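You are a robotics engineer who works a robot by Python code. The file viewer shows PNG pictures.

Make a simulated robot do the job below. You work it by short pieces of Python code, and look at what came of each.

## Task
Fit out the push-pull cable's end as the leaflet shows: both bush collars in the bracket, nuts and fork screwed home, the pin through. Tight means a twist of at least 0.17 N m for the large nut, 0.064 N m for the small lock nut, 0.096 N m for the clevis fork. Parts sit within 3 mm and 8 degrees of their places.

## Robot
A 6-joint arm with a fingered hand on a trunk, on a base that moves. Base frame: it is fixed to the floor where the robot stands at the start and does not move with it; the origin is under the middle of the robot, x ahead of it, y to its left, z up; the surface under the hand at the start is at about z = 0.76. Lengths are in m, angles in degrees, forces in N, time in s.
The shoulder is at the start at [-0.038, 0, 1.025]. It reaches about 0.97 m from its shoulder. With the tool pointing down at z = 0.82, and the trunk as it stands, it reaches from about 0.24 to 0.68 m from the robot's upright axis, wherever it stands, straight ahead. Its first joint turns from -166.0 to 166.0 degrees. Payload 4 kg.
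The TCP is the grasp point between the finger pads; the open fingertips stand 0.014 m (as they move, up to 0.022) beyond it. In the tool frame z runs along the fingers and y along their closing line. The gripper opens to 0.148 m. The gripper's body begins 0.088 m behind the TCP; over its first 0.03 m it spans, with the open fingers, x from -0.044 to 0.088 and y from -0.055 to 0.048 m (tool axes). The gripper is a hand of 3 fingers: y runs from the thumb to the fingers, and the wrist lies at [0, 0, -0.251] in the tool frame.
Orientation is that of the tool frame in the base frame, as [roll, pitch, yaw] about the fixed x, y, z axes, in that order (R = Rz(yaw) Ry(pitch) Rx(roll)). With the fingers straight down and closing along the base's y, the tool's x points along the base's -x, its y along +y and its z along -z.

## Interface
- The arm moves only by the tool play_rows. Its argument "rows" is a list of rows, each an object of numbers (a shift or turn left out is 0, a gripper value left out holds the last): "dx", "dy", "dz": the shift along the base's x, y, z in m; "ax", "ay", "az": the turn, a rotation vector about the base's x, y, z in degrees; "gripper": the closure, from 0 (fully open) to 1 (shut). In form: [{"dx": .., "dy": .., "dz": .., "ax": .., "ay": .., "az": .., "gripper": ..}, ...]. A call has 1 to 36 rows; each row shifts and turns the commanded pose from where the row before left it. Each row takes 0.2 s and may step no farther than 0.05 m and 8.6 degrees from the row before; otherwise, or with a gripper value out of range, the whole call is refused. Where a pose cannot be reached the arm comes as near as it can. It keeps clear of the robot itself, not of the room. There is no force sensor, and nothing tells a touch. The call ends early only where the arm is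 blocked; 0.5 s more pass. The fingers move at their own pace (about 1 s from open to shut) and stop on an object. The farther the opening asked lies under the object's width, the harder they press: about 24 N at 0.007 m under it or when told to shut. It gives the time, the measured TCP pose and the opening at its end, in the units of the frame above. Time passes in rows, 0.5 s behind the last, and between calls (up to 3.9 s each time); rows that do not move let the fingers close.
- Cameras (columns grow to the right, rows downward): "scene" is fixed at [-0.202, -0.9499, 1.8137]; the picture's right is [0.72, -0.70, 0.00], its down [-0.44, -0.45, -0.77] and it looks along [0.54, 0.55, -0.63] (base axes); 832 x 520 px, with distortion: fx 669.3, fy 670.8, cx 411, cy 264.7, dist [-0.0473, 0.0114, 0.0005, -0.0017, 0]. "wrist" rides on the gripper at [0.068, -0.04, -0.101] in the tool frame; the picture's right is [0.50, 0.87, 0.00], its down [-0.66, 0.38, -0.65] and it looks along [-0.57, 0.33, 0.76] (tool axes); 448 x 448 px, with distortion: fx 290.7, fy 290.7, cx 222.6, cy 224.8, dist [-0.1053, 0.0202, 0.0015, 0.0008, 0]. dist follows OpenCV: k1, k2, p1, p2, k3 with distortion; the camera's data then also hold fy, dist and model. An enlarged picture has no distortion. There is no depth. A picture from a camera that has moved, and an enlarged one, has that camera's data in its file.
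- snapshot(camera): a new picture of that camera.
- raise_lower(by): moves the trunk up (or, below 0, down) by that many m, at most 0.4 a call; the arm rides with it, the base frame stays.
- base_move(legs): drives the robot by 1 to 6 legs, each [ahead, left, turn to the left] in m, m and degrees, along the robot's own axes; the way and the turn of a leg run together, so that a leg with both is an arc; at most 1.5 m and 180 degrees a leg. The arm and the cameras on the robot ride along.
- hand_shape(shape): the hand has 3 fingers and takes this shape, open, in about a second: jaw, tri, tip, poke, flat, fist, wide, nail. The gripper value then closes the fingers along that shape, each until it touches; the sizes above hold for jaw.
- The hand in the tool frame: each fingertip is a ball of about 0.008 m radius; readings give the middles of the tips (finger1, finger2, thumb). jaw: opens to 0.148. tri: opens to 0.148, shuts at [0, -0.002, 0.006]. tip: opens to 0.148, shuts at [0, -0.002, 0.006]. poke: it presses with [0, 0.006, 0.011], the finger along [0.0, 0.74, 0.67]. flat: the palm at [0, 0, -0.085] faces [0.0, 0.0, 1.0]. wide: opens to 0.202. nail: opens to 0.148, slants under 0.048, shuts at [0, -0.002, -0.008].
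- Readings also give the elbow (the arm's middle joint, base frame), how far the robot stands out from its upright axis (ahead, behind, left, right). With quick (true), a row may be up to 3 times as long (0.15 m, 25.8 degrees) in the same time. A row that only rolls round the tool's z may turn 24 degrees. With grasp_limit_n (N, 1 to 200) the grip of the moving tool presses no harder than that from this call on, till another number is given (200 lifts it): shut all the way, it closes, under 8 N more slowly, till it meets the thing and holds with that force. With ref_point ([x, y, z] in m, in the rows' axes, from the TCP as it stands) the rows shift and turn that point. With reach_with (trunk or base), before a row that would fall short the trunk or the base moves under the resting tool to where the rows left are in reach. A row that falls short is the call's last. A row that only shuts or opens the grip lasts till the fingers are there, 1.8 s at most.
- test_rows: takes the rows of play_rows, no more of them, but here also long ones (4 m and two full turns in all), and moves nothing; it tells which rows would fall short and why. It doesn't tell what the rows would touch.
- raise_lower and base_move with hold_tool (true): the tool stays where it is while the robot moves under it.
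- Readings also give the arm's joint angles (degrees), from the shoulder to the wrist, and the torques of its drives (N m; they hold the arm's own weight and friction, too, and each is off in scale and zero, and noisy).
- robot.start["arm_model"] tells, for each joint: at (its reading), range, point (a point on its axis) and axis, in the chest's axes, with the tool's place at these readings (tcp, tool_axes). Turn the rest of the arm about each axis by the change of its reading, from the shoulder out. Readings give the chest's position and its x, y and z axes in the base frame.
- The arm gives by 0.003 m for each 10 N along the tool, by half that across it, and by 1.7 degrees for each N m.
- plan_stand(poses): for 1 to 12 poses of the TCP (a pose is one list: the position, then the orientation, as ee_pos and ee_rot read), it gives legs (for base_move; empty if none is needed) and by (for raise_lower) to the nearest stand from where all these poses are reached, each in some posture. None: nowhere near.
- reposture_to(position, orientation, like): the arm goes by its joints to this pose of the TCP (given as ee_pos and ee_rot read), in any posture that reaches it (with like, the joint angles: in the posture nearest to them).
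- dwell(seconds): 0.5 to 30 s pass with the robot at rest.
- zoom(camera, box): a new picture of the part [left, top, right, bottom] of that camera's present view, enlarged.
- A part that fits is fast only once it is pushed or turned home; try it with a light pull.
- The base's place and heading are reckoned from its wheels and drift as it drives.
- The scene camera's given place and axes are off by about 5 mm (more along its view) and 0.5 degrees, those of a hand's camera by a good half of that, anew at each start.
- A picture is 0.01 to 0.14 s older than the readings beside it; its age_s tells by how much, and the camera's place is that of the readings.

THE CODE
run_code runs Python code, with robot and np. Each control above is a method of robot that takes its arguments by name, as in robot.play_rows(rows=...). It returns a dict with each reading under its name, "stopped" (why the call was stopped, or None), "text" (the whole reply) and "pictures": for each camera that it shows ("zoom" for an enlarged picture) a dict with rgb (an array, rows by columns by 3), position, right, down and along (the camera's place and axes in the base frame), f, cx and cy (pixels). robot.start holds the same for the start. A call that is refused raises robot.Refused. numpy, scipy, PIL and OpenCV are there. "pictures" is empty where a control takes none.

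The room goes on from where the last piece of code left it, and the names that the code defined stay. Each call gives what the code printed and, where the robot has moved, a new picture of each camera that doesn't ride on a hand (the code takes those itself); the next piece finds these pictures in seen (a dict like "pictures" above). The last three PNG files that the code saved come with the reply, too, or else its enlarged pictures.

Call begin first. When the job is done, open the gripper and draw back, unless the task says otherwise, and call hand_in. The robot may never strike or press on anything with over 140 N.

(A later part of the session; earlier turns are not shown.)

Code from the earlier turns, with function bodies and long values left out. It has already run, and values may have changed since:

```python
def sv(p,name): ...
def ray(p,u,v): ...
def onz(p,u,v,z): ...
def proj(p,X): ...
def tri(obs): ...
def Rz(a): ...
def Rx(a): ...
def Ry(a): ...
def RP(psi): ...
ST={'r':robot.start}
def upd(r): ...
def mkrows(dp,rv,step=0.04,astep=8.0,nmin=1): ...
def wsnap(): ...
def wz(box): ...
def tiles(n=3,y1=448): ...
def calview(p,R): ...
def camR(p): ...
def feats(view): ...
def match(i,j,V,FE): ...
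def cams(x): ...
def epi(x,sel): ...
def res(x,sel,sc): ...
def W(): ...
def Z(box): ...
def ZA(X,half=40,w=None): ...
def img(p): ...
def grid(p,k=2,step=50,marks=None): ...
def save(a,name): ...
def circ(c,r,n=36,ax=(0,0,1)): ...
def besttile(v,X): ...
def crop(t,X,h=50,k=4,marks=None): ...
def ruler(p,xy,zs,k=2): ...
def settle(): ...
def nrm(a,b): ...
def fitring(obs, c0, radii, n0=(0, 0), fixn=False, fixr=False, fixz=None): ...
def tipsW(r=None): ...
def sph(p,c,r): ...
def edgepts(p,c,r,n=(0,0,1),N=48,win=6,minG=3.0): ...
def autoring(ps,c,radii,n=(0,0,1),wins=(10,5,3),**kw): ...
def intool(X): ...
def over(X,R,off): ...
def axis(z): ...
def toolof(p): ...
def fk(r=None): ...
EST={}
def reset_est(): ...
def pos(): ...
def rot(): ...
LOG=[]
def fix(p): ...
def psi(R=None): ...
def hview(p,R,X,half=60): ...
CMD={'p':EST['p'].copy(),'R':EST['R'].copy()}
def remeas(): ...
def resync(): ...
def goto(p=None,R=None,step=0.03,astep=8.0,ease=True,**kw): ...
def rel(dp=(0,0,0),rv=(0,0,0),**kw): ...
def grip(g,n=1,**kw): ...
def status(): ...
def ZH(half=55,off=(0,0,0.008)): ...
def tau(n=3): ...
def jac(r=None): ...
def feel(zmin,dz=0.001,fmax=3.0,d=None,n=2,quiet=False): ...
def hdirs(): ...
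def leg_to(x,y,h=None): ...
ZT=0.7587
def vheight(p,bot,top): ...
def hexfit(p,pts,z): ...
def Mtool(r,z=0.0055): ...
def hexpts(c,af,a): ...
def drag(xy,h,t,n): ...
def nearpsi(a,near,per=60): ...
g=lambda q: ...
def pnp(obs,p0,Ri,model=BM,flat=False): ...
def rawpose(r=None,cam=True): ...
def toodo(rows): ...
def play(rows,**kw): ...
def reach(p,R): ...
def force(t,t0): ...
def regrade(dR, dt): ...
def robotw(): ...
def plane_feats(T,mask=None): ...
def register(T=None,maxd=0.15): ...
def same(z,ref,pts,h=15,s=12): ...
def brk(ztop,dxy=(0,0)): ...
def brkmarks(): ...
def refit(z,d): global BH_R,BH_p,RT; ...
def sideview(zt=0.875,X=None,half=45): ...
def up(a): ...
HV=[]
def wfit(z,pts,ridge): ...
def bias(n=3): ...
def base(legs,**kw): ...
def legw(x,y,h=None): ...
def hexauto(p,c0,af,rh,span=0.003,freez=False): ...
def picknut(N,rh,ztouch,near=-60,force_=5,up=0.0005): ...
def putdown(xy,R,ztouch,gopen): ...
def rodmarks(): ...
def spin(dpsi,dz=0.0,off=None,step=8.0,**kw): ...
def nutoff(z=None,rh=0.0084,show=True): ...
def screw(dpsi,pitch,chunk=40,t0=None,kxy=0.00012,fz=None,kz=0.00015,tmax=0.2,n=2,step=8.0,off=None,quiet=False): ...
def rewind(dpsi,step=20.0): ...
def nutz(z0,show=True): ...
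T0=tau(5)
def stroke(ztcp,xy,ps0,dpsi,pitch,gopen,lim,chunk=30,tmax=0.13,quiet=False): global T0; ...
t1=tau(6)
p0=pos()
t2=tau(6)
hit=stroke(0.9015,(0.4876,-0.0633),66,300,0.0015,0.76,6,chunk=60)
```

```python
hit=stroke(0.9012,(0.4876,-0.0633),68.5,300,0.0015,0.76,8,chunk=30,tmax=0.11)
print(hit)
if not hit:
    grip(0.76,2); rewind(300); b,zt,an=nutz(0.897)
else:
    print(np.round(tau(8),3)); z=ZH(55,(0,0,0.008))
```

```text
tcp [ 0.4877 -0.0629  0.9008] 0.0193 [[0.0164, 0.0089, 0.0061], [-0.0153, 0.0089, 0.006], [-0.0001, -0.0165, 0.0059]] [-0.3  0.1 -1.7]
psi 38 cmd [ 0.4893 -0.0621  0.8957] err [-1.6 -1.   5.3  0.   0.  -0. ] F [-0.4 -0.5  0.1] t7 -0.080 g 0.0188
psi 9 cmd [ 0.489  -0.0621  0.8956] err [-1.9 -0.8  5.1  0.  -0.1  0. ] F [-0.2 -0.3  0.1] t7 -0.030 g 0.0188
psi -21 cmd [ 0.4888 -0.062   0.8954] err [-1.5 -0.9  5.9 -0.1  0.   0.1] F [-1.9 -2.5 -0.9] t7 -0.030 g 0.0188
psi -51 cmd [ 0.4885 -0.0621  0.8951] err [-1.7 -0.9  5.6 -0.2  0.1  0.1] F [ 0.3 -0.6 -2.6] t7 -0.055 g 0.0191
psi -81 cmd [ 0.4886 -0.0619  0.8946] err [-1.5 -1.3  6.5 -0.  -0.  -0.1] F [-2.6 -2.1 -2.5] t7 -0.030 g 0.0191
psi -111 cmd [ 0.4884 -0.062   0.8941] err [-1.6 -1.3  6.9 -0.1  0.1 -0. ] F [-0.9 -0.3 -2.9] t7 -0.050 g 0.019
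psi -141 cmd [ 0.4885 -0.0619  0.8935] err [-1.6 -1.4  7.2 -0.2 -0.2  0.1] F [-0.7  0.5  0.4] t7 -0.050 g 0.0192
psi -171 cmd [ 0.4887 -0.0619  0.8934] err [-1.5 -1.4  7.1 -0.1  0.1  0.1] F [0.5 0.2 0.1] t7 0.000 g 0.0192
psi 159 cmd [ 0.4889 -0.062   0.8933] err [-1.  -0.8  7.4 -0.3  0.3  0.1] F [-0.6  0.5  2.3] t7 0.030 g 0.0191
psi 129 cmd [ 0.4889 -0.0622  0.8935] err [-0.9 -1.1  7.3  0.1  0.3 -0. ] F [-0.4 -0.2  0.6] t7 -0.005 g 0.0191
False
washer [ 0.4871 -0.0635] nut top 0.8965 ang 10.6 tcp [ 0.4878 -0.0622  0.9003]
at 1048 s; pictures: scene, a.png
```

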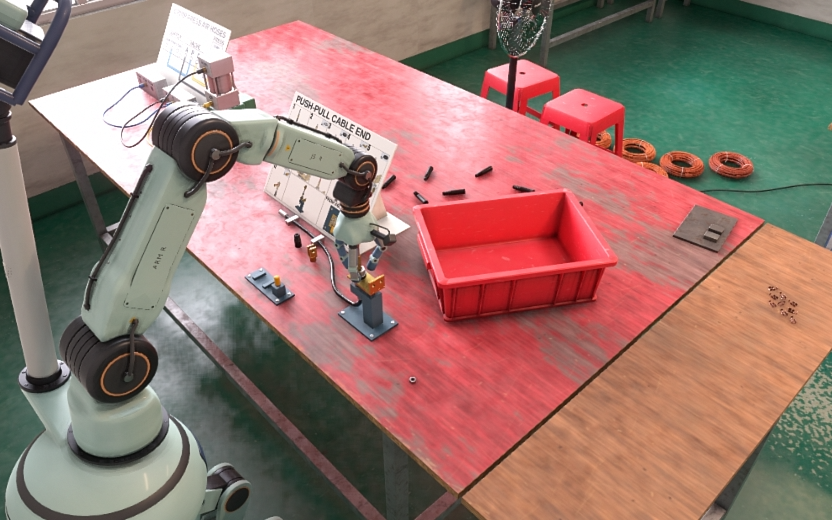

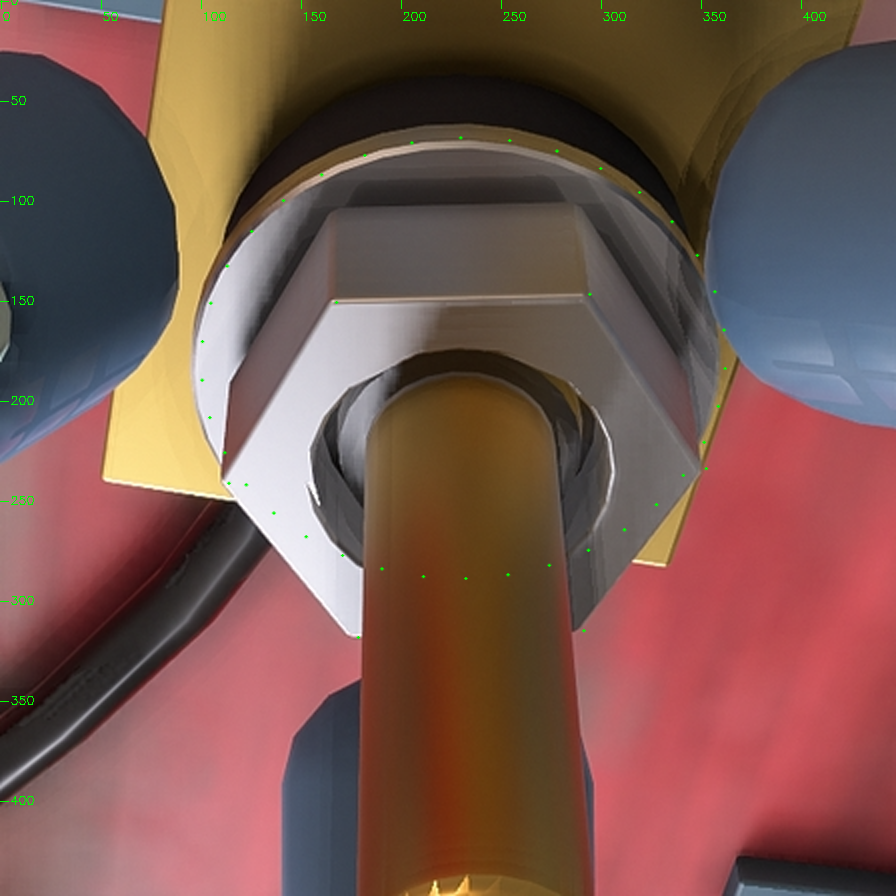

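```python
goto(np.r_[0.4876,-0.0633,0.9008]-bias(2),RP(10.0),step=0.002); T0=tau(12); print('base',np.round(T0,3))
r=grip(1.0,3,grasp_limit_n=14); print('tcp',pos(),r['grip_width'],r['fingertips'],np.round(force(tau(2),T0),1))
def tighten(amax,da,target,n=6,off=None):
    done=0
    while done<amax:
        spin(-da,0,off=off); done+=da; t=tau(n); F=force(t,T0); q=t[6]-T0[6]
        print('psi %.1f'%psi(CMD['R']),'err',np.round(EST['inn'][[0,1,2,5]],1),'F',np.round(F,1),'dT7 %.3f'%q,'g',ST['r']['grip_width'])
        if abs(q)>target: return True
        d=np.r_[np.clip(F[:2]*0.00012,-0.0004,0.0004),0]
        if np.linalg.norm(d)>0.0002: rel(d,step=0.002)
    return False
print(tighten(150,15,0.16)); z=ZH(55,(0,0,0.008))
```

```text
base [  0.165 -17.213   0.022  -6.284   0.048   0.088  -0.056]
tcp [ 0.4878 -0.064   0.9005] 0.0185 [[0.0157, 0.0086, 0.0064], [-0.0149, 0.0081, 0.0062], [0.0006, -0.016, 0.0051]] [-0.9  1.4  1.2]
psi -5.0 err [-0.6 -1.1  6.9  0.3] F [-1.3  0.6  0.3] dT7 0.058 g 0.0184
psi -20.0 err [-1.1 -0.8  6.4  0.3] F [-0.7  0.  -0.3] dT7 0.066 g 0.0185
psi -35.0 err [-1.2 -0.7  6.3  0.3] F [-2.4 -2.  -0.1] dT7 0.089 g 0.0187
psi -50.0 err [-1.1 -0.5  6.5  0. ] F [ 0.1 -0.1  2.3] dT7 0.079 g 0.0185
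psi -65.0 err [-1.1 -1.   6.6  0. ] F [-1.4 -1.7  2.4] dT7 0.101 g 0.0185
psi -80.0 err [-0.7 -0.9  7.   0.1] F [ 0.1 -0.4  2.6] dT7 0.076 g 0.0182
psi -95.0 err [-1.7 -1.   6.8  0.4] F [ 0.4 -0.7  0.1] dT7 0.091 g 0.0184
psi -110.0 err [-1.5 -0.7  6.9  0.1] F [ 0.2 -0.6  2.6] dT7 0.119 g 0.0185
psi -125.0 err [-1.4 -0.7  6.7  0.2] F [2.4 1.6 2.3] dT7 0.122 g 0.0185
psi -140.0 err [-1.5 -0.8  6.8  0.3] F [ 0.3 -0.2  2.7] dT7 0.101 g 0.0186
False
at 1081 s; pictures: scene, 2182_zoom.png
```

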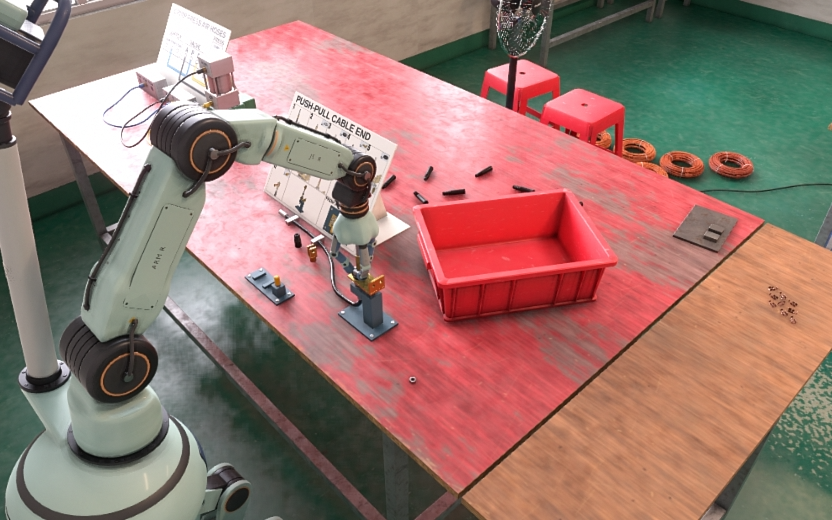

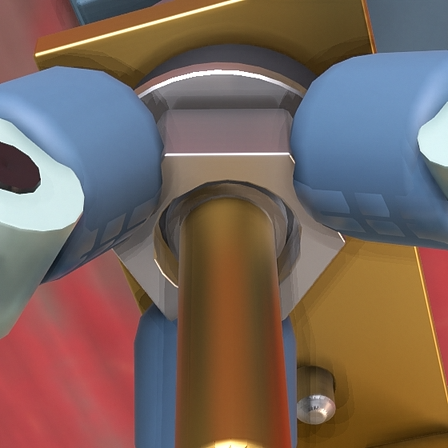

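```python
print(tighten(100,10,0.24)); z=ZH(55,(0,0,0.008)); status()
```

```text
psi -150.0 err [-1.1 -0.7  6.4  0. ] F [-0.1 -0.3  2.6] dT7 0.114 g 0.0189
psi -160.0 err [-1.1 -0.9  6.5 -0. ] F [-2.1  1.8  0.5] dT7 0.084 g 0.0188
psi -170.0 err [-0.9 -1.   7.1 -0. ] F [-0.1 -0.6  2.6] dT7 0.089 g 0.0188
psi 180.0 err [-1.8 -0.8  7.1  0.5] F [-1.1  0.5  2.7] dT7 0.134 g 0.0189
psi 170.0 err [-1.3 -0.7  6.8  0.4] F [-0.3  0.2  0.1] dT7 0.121 g 0.0188
psi 160.0 err [-1.2 -0.7  6.6  0.1] F [-2.8  1.6  0.2] dT7 0.133 g 0.0187
psi 150.0 err [-1.9 -1.1  6.6  0.1] F [ 0.5 -0.1  2.3] dT7 0.181 g 0.0186
psi 140.0 err [-1.3 -0.7  7.   0.5] F [ 1.7 -0.3 -0.1] dT7 0.149 g 0.0182
psi 130.0 err [-1.8 -0.5  6.7  0.2] F [-0.1 -0.1  2.3] dT7 0.216 g 0.0181
psi 120.0 err [-1.5 -0.7  7.1  0.3] F [ 0.6 -0.6  0.2] dT7 0.181 g 0.0183
False
t 1106.4 cmd [ 0.4887 -0.0622  0.8937] psi 120.0 err [-1.5 -0.7  7.1 -0.1  0.1  0.3] grip 0.0183 q7 150.7 tau [0.4, -17.23, 0.06, -5.76, 0.29, 0.31, 0.15]
at 1106 s; pictures: scene, 2261_zoom.png
```

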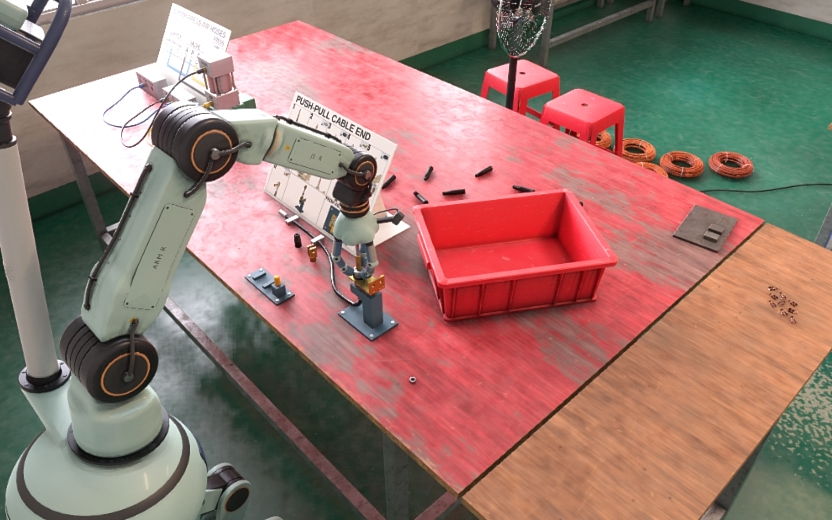

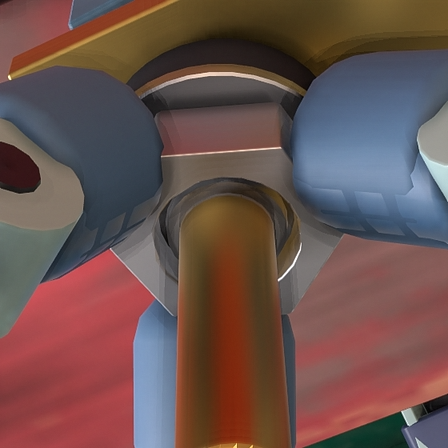

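```python
print('held torque',np.round(tau(12)[6]-T0[6],3))
grip(0.76,2); rewind(240); b,zt,an=nutz(0.8955)
goto(np.r_[0.4876,-0.0633,0.9002]-bias(2),RP(nearpsi(an,0)),step=0.002); T0=tau(12); print('base',np.round(T0,3))
r=grip(1.0,3,grasp_limit_n=20); print('tcp',pos(),r['grip_width'],r['fingertips'],np.round(force(tau(2),T0),1))
print(tighten(100,5,0.27,n=8)); z=ZH(55,(0,0,0.008)); status()
print('held torque',np.round(tau(12)[6]-T0[6],3))
save(img(z),'b.png')
```

```text
held torque 0.155
washer [ 0.4872 -0.0628] nut top 0.8956 ang 2.8 tcp [ 0.4872 -0.0625  0.8999]
base [  0.142 -17.217  -0.008  -6.328   0.055   0.061  -0.034]
tcp [ 0.487  -0.0632  0.9002] 0.0188 [[0.0155, 0.0093, 0.0062], [-0.0149, 0.009, 0.0053], [0.0, -0.0162, 0.0061]] [0.  0.1 2.8]
psi -2.2 err [-1.6 -0.1  7.4  0.4] F [ 0.5 -0.2  2.6] dT7 0.097 g 0.0187
psi -7.2 err [-1.9  0.5  6.9  0.5] F [0.5 0.2 2.7] dT7 0.224 g 0.0183
psi -12.2 err [-2.2  0.5  6.6  0.6] F [0.  0.4 2.9] dT7 0.245 g 0.0182
psi -17.2 err [-2.   0.5  7.5  0.3] F [1.4 0.9 2.6] dT7 0.023 g 0.0181
psi -22.2 err [-1.3  0.5  7.1  0.1] F [3.1 1.4 2.2] dT7 0.092 g 0.0181
psi -27.2 err [-1.3  0.1  6.6  0. ] F [2.9 2.3 2.3] dT7 0.098 g 0.0181
psi -32.2 err [-1.4 -0.8  6.6  0.5] F [0.1 0.  2.6] dT7 0.100 g 0.0181
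psi -37.2 err [-1.2 -1.2  7.   0.5] F [ 2.4 -1.8  0.3] dT7 0.147 g 0.0181
psi -42.2 err [-0.9 -0.9  7.   0.6] F [-0.1 -0.4  0.4] dT7 0.143 g 0.0181
psi -47.2 err [-0.8 -1.4  6.4  0.5] F [ 2.2 -2.6 -0.5] dT7 0.168 g 0.018
psi -52.2 err [-0.7 -1.5  6.9  0.2] F [ 0.9 -3.6 -0.1] dT7 0.187 g 0.018
psi -57.2 err [-1.2 -2.   6.8  0.6] F [ 0.8 -3.8 -0.2] dT7 0.168 g 0.0177
psi -62.2 err [-0.6 -1.3  6.6  0.6] F [-0.3 -4.4  0. ] dT7 0.209 g 0.0177
psi -67.2 err [-0.9 -1.3  6.2  0.8] F [-2.3 -3.6  2.3] dT7 0.269 g 0.0177
psi -72.2 err [-0.8 -1.2  6.4  0.7] F [-2.5 -2.6  0.1] dT7 0.348 g 0.0177
True
t 1166.2 cmd [ 0.4899 -0.0641  0.8936] psi -72.2 err [-0.8 -1.2  6.4  0.2 -0.1  0.7] grip 0.0177 q7 -18.1 tau [-0.64, -17.03, 0.08, -7.23, 0.55, -0.62, 0.31]
held torque 0.284
at 1170 s; pictures: scene, a.png, b.png
```

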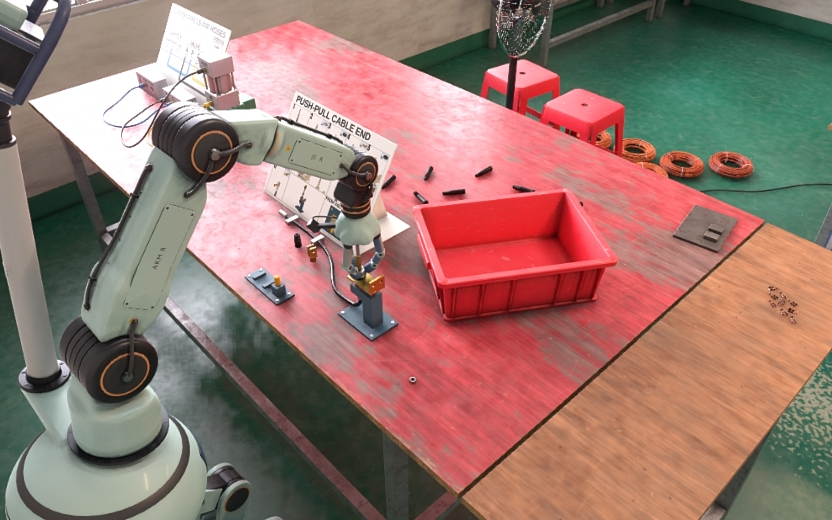

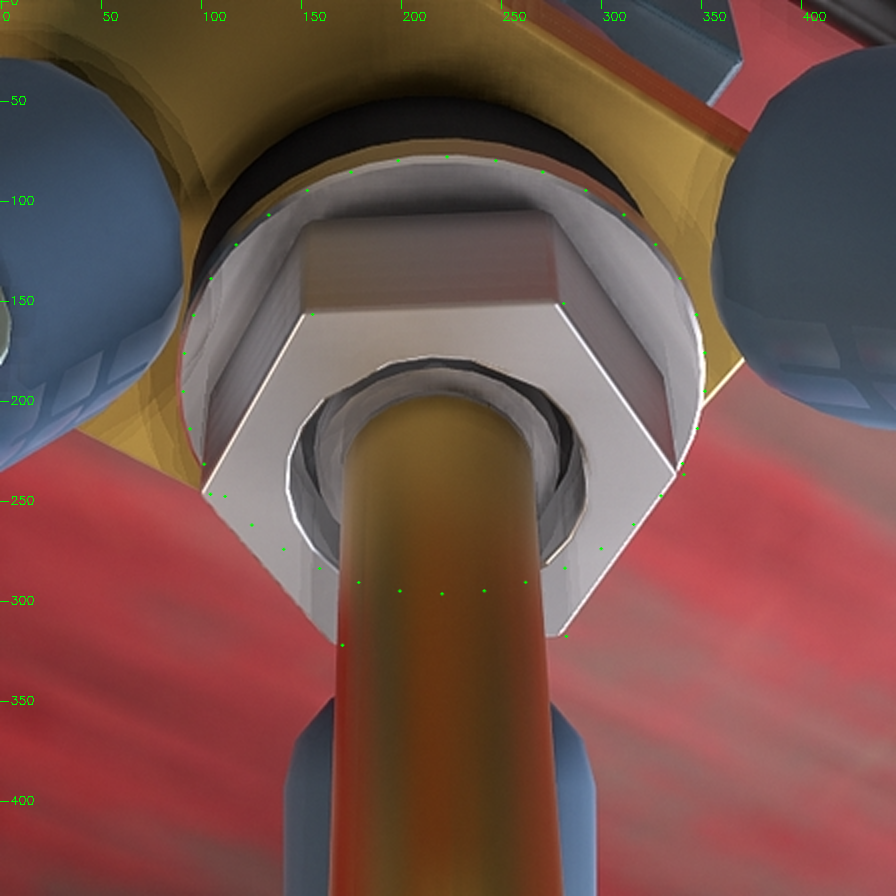

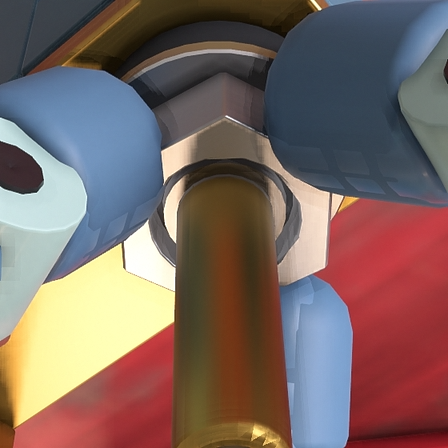

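```python
print(ST['r']['fingertips'])
grip(0.76,4); print(ST['r']['fingertips']); rewind(75); b,zt,an=nutz(0.8955); status()
```

```text
[[0.0189, 0.0046, 0.0056], [-0.0109, 0.0124, 0.0045], [-0.0001, -0.0158, 0.0055]]
[[0.0237, 0.013, 0.0067], [-0.022, 0.0125, 0.0054], [0.0004, -0.0255, 0.0063]]
washer [ 0.486  -0.0644] nut top 0.8970 ang 16.7 tcp [ 0.4887 -0.0651  0.8997]
t 1172.8 cmd [ 0.4899 -0.0641  0.8936] psi 2.8 err [-1.2 -1.   6.1  0.  -0.1  0.1] grip 0.0366 q7 -92.5 tau [-0.11, -17.56, 0.11, -6.22, 0.11, 0.12, -0.04]
at 1173 s; pictures: scene, a.png
```

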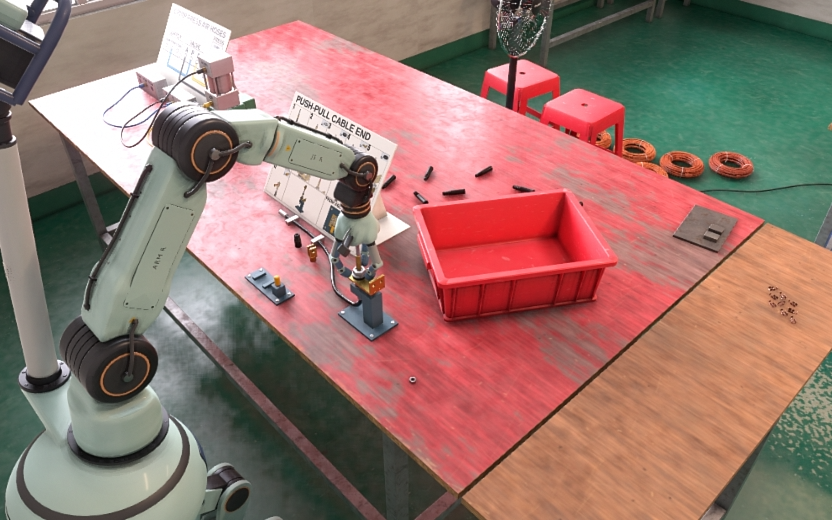

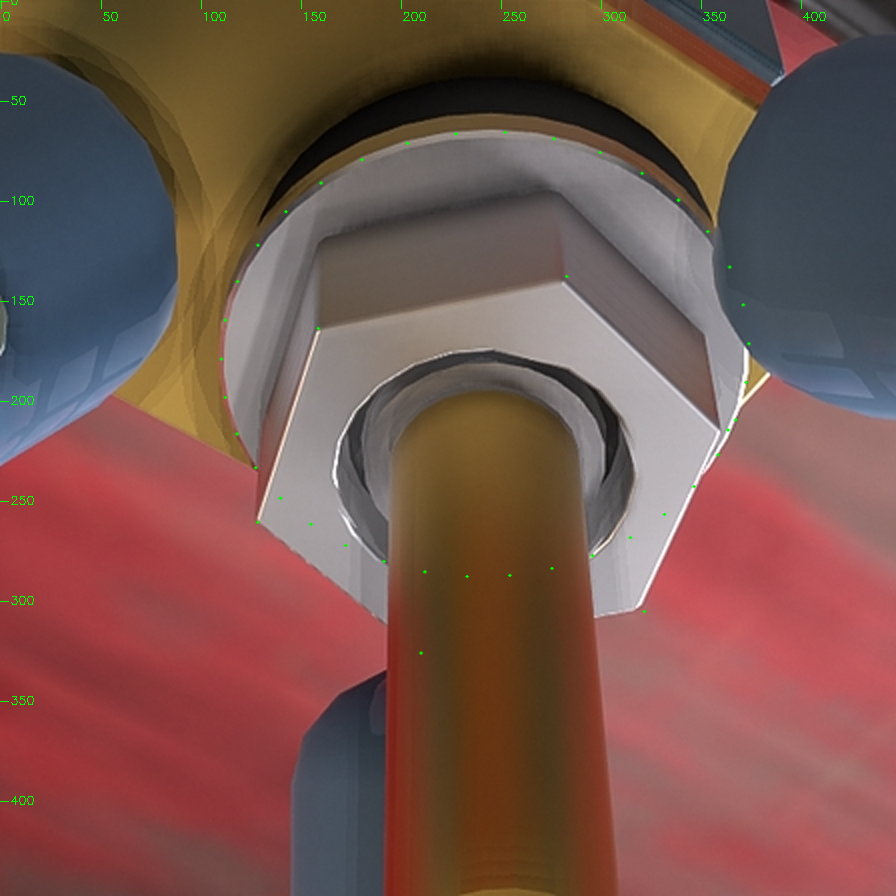

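```python
goto(np.r_[0.4874,-0.0633,0.9000]-bias(2),RP(nearpsi(an,0)),step=0.002); T0=tau(16); print('base',np.round(T0,3))
def nutang(zt=0.8957,af=0.0233,rh=0.0084):
    z=ZH(55,(0,0,0.008)); N=hexauto(z,np.r_[pos()[:2],zt],af,rh,span=0.0015); return N[2],z
print(nutang()[0])
r=grip(1.0,3,grasp_limit_n=16); print('tcp',pos(),r['grip_width'],r['fingertips'],np.round(force(tau(2),T0),1))
a,z=nutang(); print('ang',a); ims=[img(z)]
for i in range(9):
    spin(-2,0); t=tau(10); q=t[6]-T0[6]; a,z=nutang(); ims.append(img(z))
    print('psi %.1f'%psi(CMD['R']),'F',np.round(force(t,T0),1),'dT7 %.3f'%q,'nut %.1f'%a,ST['r']['fingertips'])
    if q>0.27: break
save(np.hstack([ims[0],ims[-1]]),'b.png')
```

```text
base [  0.201 -17.269  -0.104  -6.309   0.061   0.061  -0.054]
16.503608748787286
tcp [ 0.4864 -0.0648  0.8994] 0.0214 [[0.0152, 0.0087, 0.0044], [-0.0168, 0.0098, 0.0051], [0.0002, -0.0161, 0.0045]] [ 0.1 -0.1 -1.2]
ang 15.905810857921576
psi 14.7 F [-0.6 -0.1  0.3] dT7 0.065 nut 16.0 [[0.0147, 0.0091, 0.0043], [-0.0157, 0.0101, 0.0053], [0.0002, -0.0161, 0.0045]]
psi 12.7 F [ 1.7 -2.2 -2.9] dT7 0.123 nut 16.6 [[0.0147, 0.0075, 0.0039], [-0.0157, 0.0101, 0.0053], [0.0002, -0.0161, 0.0045]]
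psi 10.7 F [ 2.2 -2.4 -4.7] dT7 0.149 nut 15.8 [[0.0147, 0.0098, 0.0054], [-0.0152, 0.0099, 0.0041], [0.0002, -0.0161, 0.0045]]
psi 8.7 F [ 0.7 -3.5 -2.6] dT7 0.192 nut 15.0 [[0.014, 0.0089, 0.005], [-0.0154, 0.0095, 0.005], [-0.0002, -0.0165, 0.0057]]
psi 6.7 F [ 1.4 -1.5 -5. ] dT7 0.210 nut 13.6 [[0.0133, 0.0083, 0.0046], [-0.016, 0.0086, 0.0054], [0.0, -0.0175, 0.0047]]
psi 4.7 F [-0.1 -0.7 -2.9] dT7 0.181 nut 12.5 [[0.0147, 0.0076, 0.0053], [-0.016, 0.0086, 0.0054], [-0.0004, -0.0171, 0.0041]]
psi 2.7 F [ 1.9  1.6 -2.7] dT7 0.197 nut 10.6 [[0.0147, 0.0076, 0.0053], [-0.016, 0.0086, 0.0054], [-0.0004, -0.0171, 0.0041]]
psi 0.7 F [-0.6 -0.3 -2.7] dT7 0.213 nut 9.0 [[0.0147, 0.0076, 0.0053], [-0.016, 0.0086, 0.0054], [-0.0004, -0.0171, 0.0041]]
psi -1.3 F [-0.5 -0.5 -2.8] dT7 0.231 nut 7.9 [[0.0147, 0.0076, 0.0053], [-0.016, 0.0086, 0.0054], [-0.0004, -0.0171, 0.0041]]
at 1230 s; pictures: scene, b.png
```

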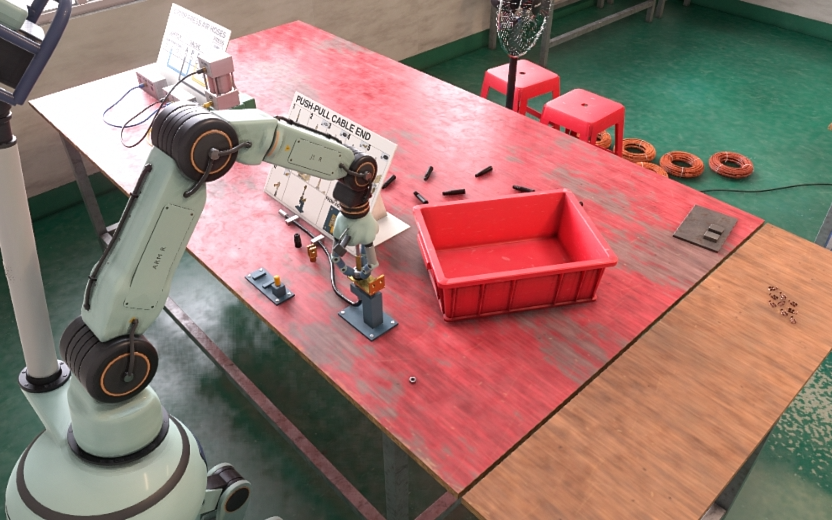

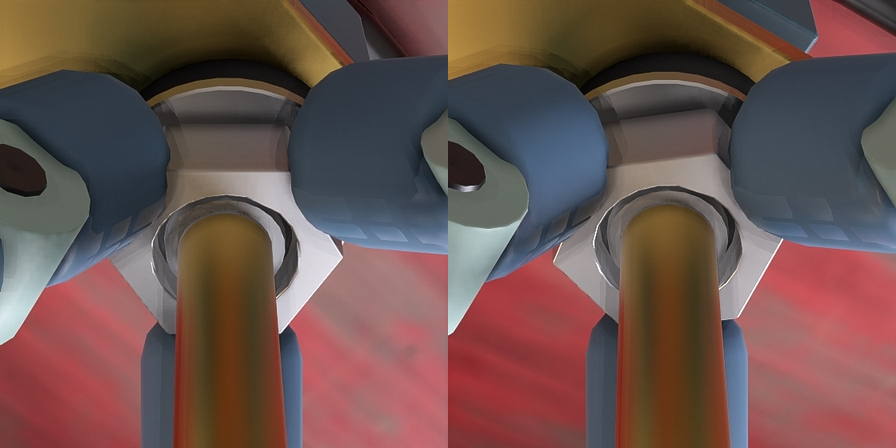

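```python
for i in range(12):
    spin(-3,0); t=tau(10); q=t[6]-T0[6]; a,z=nutang(); ps=psi(CMD['R']); a=nearpsi(a,ps+12); F=force(t,T0)
    print('psi %.1f'%ps,'F',np.round(F,1),'dT7 %.3f'%q,'nut %.1f lag %.1f'%(a,a-ps),ST['r']['fingertips'])
    if q>0.285 or a-ps>19: break
    d=np.r_[np.clip(F[:2]*0.00012,-0.0004,0.0004),0]
    if np.linalg.norm(d)>0.0002: rel(d,step=0.002)
save(img(z),'b.png')
```

```text
psi -4.3 F [-0.6 -0.1 -3. ] dT7 0.249 nut 5.4 lag 9.7 [[0.0147, 0.0076, 0.0053], [-0.016, 0.0086, 0.0054], [-0.0004, -0.0171, 0.0041]]
psi -7.3 F [-2.2  1.6 -2.5] dT7 0.250 nut 1.9 lag 9.2 [[0.0147, 0.0076, 0.0053], [-0.016, 0.0086, 0.0054], [-0.0004, -0.0171, 0.0041]]
psi -10.3 F [-0.4 -0.7 -2.6] dT7 0.295 nut 1.7 lag 12.0 [[0.0147, 0.0076, 0.0053], [-0.0165, 0.0091, 0.0045], [-0.0009, -0.0169, 0.0054]]
at 1253 s; pictures: scene, b.png
```

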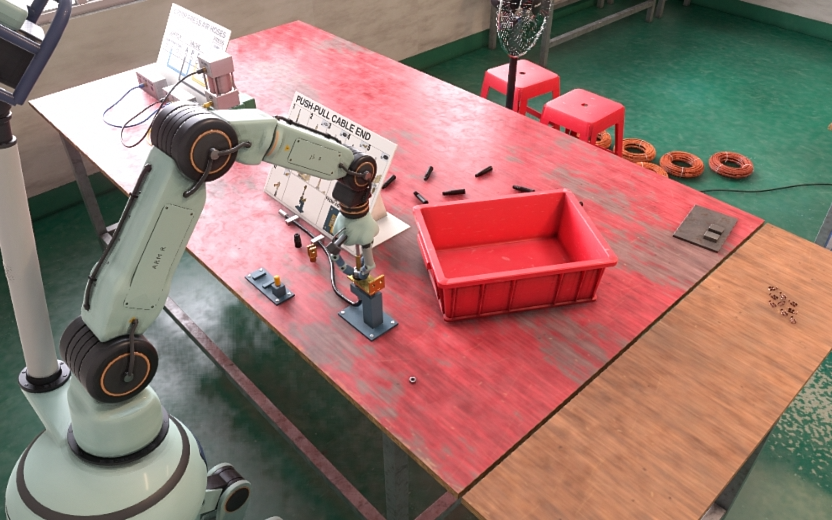

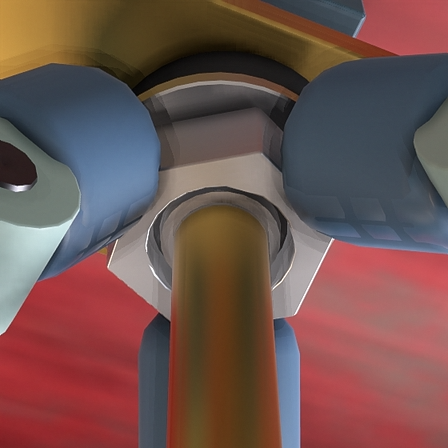

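```python
for i in range(5):
    spin(-1.5,0); t=tau(10); q=t[6]-T0[6]; a,z=nutang(); ps=psi(CMD['R']); a=nearpsi(a,ps+12); F=force(t,T0)
    print('psi %.1f'%ps,'F',np.round(F,1),'dT7 %.3f'%q,'nut %.1f lag %.1f'%(a,a-ps),ST['r']['fingertips'])
    if q>0.35 or a-ps>18: break
save(img(z),'b.png')
```

```text
psi -11.8 F [-0.4 -0.5 -2.8] dT7 0.308 nut 1.5 lag 13.3 [[0.0147, 0.0076, 0.0053], [-0.0165, 0.0091, 0.0045], [-0.0009, -0.0169, 0.0054]]
psi -13.3 F [-2.1 -2.1 -2.4] dT7 0.311 nut -0.5 lag 12.9 [[0.0147, 0.0076, 0.0053], [-0.0165, 0.0091, 0.0045], [-0.0001, -0.0172, 0.0064]]
psi -14.8 F [-3.2  0.6 -0.1] dT7 0.293 nut 0.2 lag 15.0 [[0.0147, 0.0076, 0.0053], [-0.0165, 0.0091, 0.0045], [-0.0001, -0.0172, 0.0064]]
psi -16.3 F [-0.1 -0.4  2.4] dT7 0.332 nut -1.5 lag 14.8 [[0.0147, 0.0076, 0.0053], [-0.0165, 0.0091, 0.0045], [-0.0003, -0.0169, 0.0044]]
psi -17.8 F [ 0.4 -0.7  2.7] dT7 0.337 nut -2.1 lag 15.7 [[0.0148, 0.0076, 0.0046], [-0.0165, 0.0091, 0.0045], [-0.0005, -0.0174, 0.0046]]
at 1289 s; pictures: scene, b.png
```

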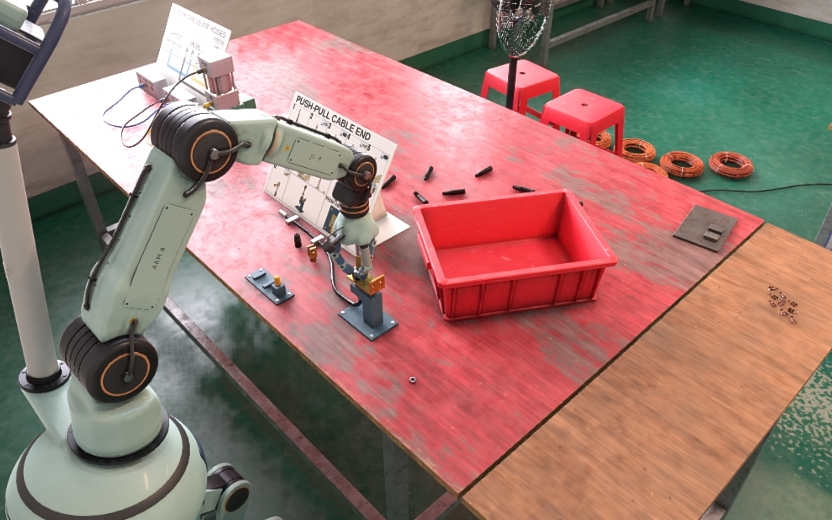

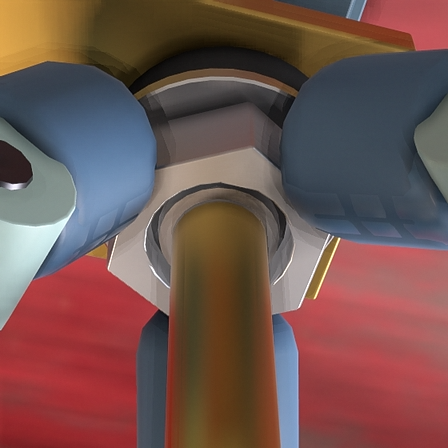

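```python
spin(6,0); print(np.round(tau(6)[6]-T0[6],3))
grip(0.72,3); b,zt,an=nutz(0.8955)
resync(); CMD['R']=RP(psi(CMD['R']))
print(CMD)
goto((0.4874,-0.0633,0.93),step=0.01); goto((0.4874,-0.0633,1.02),RP(-30),step=0.02); status()
```

```text
0.154
washer [ 0.4862 -0.0643] nut top 0.8964 ang 57.9 tcp [ 0.486  -0.0639  0.8992]
{'p': array([ 0.486 , -0.0639,  0.8992]), 'R': array([[-0.979 ,  0.2041,  0.    ],
       [ 0.2041,  0.979 ,  0.    ],
       [ 0.    ,  0.    , -1.    ]])}
t 1298.4 cmd [ 0.4874 -0.0633  1.02  ] psi -30.0 err [ 1.1  0.6  1.2  0.1 -0.1  0.2] grip 0.0435 q7 -59.5 tau [0.29, -15.95, 0.14, -6.93, 0.04, 0.08, -0.05]
at 1298 s; pictures: scene, a.png
```

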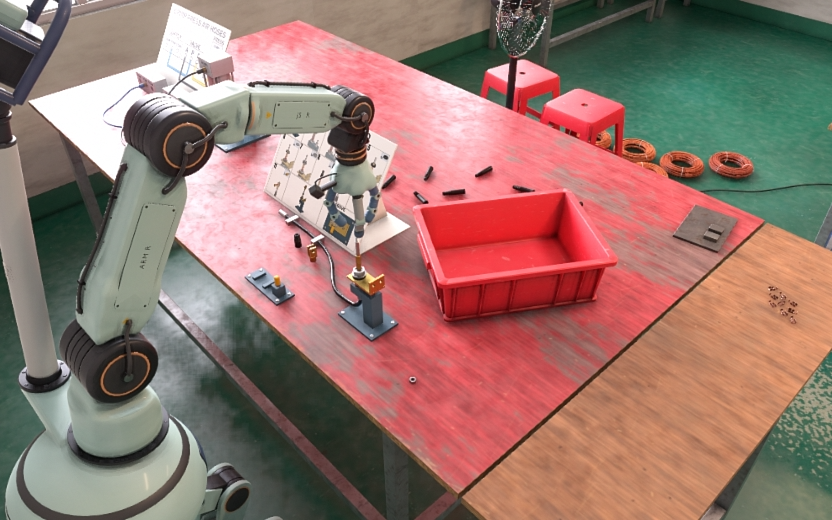

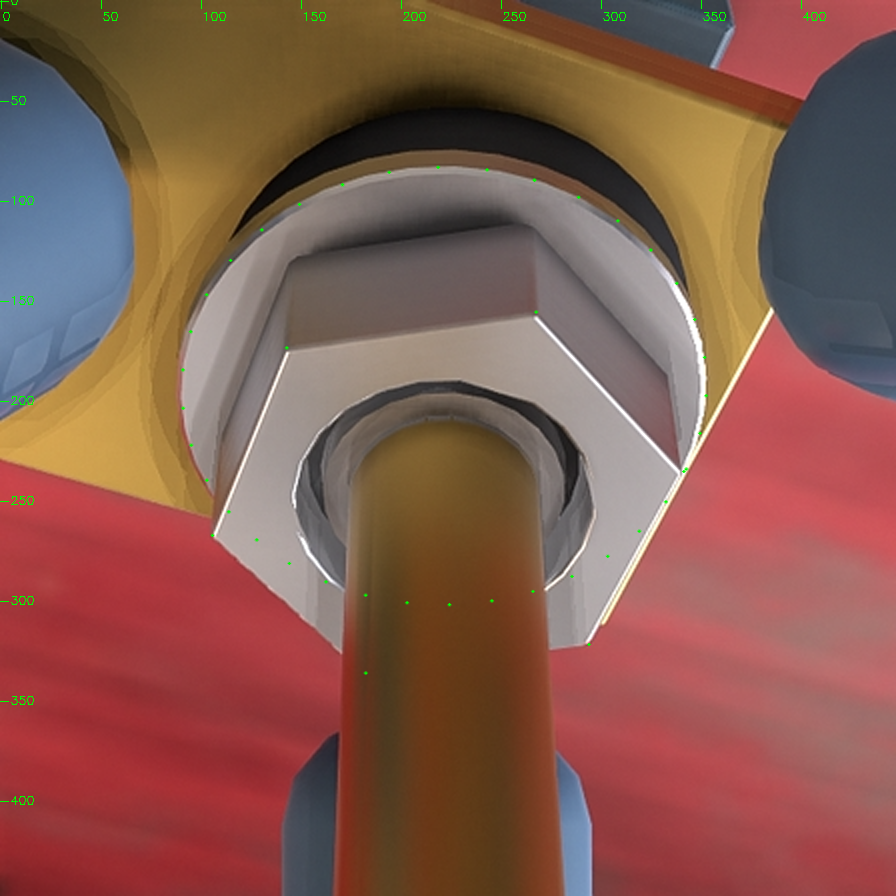

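```python
grip(0.3,1)
goto((0.45,0.05,1.02),RP(-30),step=0.035); goto((0.45,0.18,0.90),RP(-30),step=0.03); status()
w1=W(); save(grid(w1,2,50,marks=[[0.53,0.22,ZT],[0.52,0.145,ZT],[0.391,0.125,0.82]]),'a.png')
zb1=ZA((0.53,0.22,0.78),45,w1); zf1=ZA((0.52,0.145,0.78),45,w1)
save(np.hstack([grid(zb1,1,50),grid(zf1,1,50)]),'b.png')
```

```text
t 1303.1 cmd [0.45 0.18 0.9 ] psi -30.0 err [ 1.6  0.1  2.8  0.  -0.1  0.2] grip 0.0998 q7 -28.8 tau [-1.3, -18.58, 0.23, -6.58, 0.11, 0.02, -0.13]
at 1303 s; pictures: scene, a.png, b.png
```

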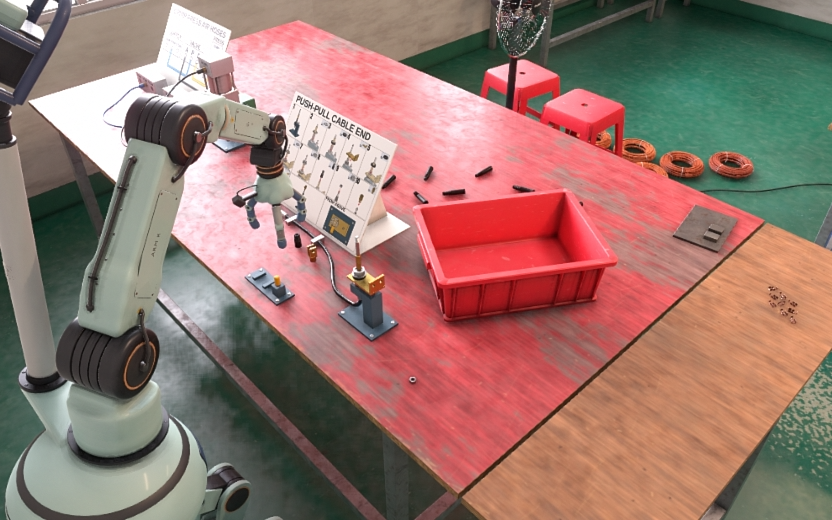

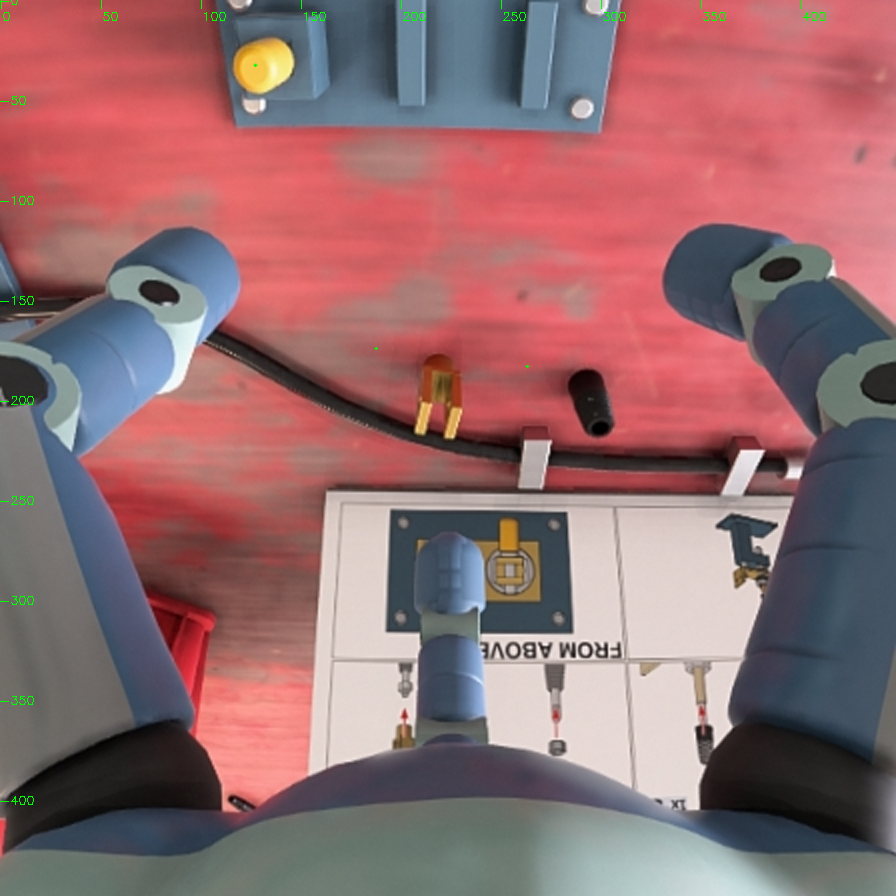

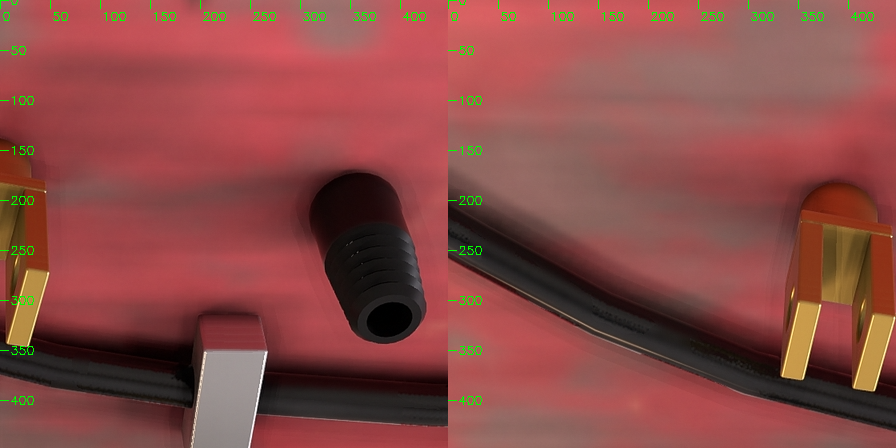

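```python
B0=onz(w1,293,193,ZT); F0=onz(w1,219,185,ZT); print(B0,F0)
HV.clear()
Xb=np.r_[B0[:2],0.778]; Xf=np.r_[F0[:2],0.783]
goto((0.47,0.24,0.86),RP(-30),step=0.02); status(); wa=W(); za=ZA(Xb,40,wa); fa=ZA(Xf,45,wa)
goto((0.50,0.20,0.86),RP(40),step=0.02); status(); wb=W(); zb=ZA(Xb,40,wb); fb=ZA(Xf,45,wb)
save(np.hstack([grid(za,2,25),grid(zb,2,25)]),'a.png'); save(np.hstack([grid(fa,2,25),grid(fb,2,25)]),'b.png'); save(np.hstack([img(wa),img(wb)]),'c.png')
```

```text
[0.5422 0.2521 0.7587] [0.533  0.1757 0.7587]
t 1304.7 cmd [0.47 0.24 0.86] psi -30.0 err [-1.4  2.4  2.6  0.1 -0.2  0.2] grip 0.0998 q7 -24.3 tau [-1.78, -20.24, -0.12, -6.37, 0.14, 0.01, -0.04]
t 1307.4 cmd [0.5  0.2  0.86] psi 40.0 err [-0.2  1.1  0.2  0.1  0.1  0.1] grip 0.0998 q7 -100.0 tau [-2.0, -19.89, -0.16, -6.6, -0.02, 0.0, 0.0]
at 1307 s; pictures: scene, a.png, b.png, c.png
```

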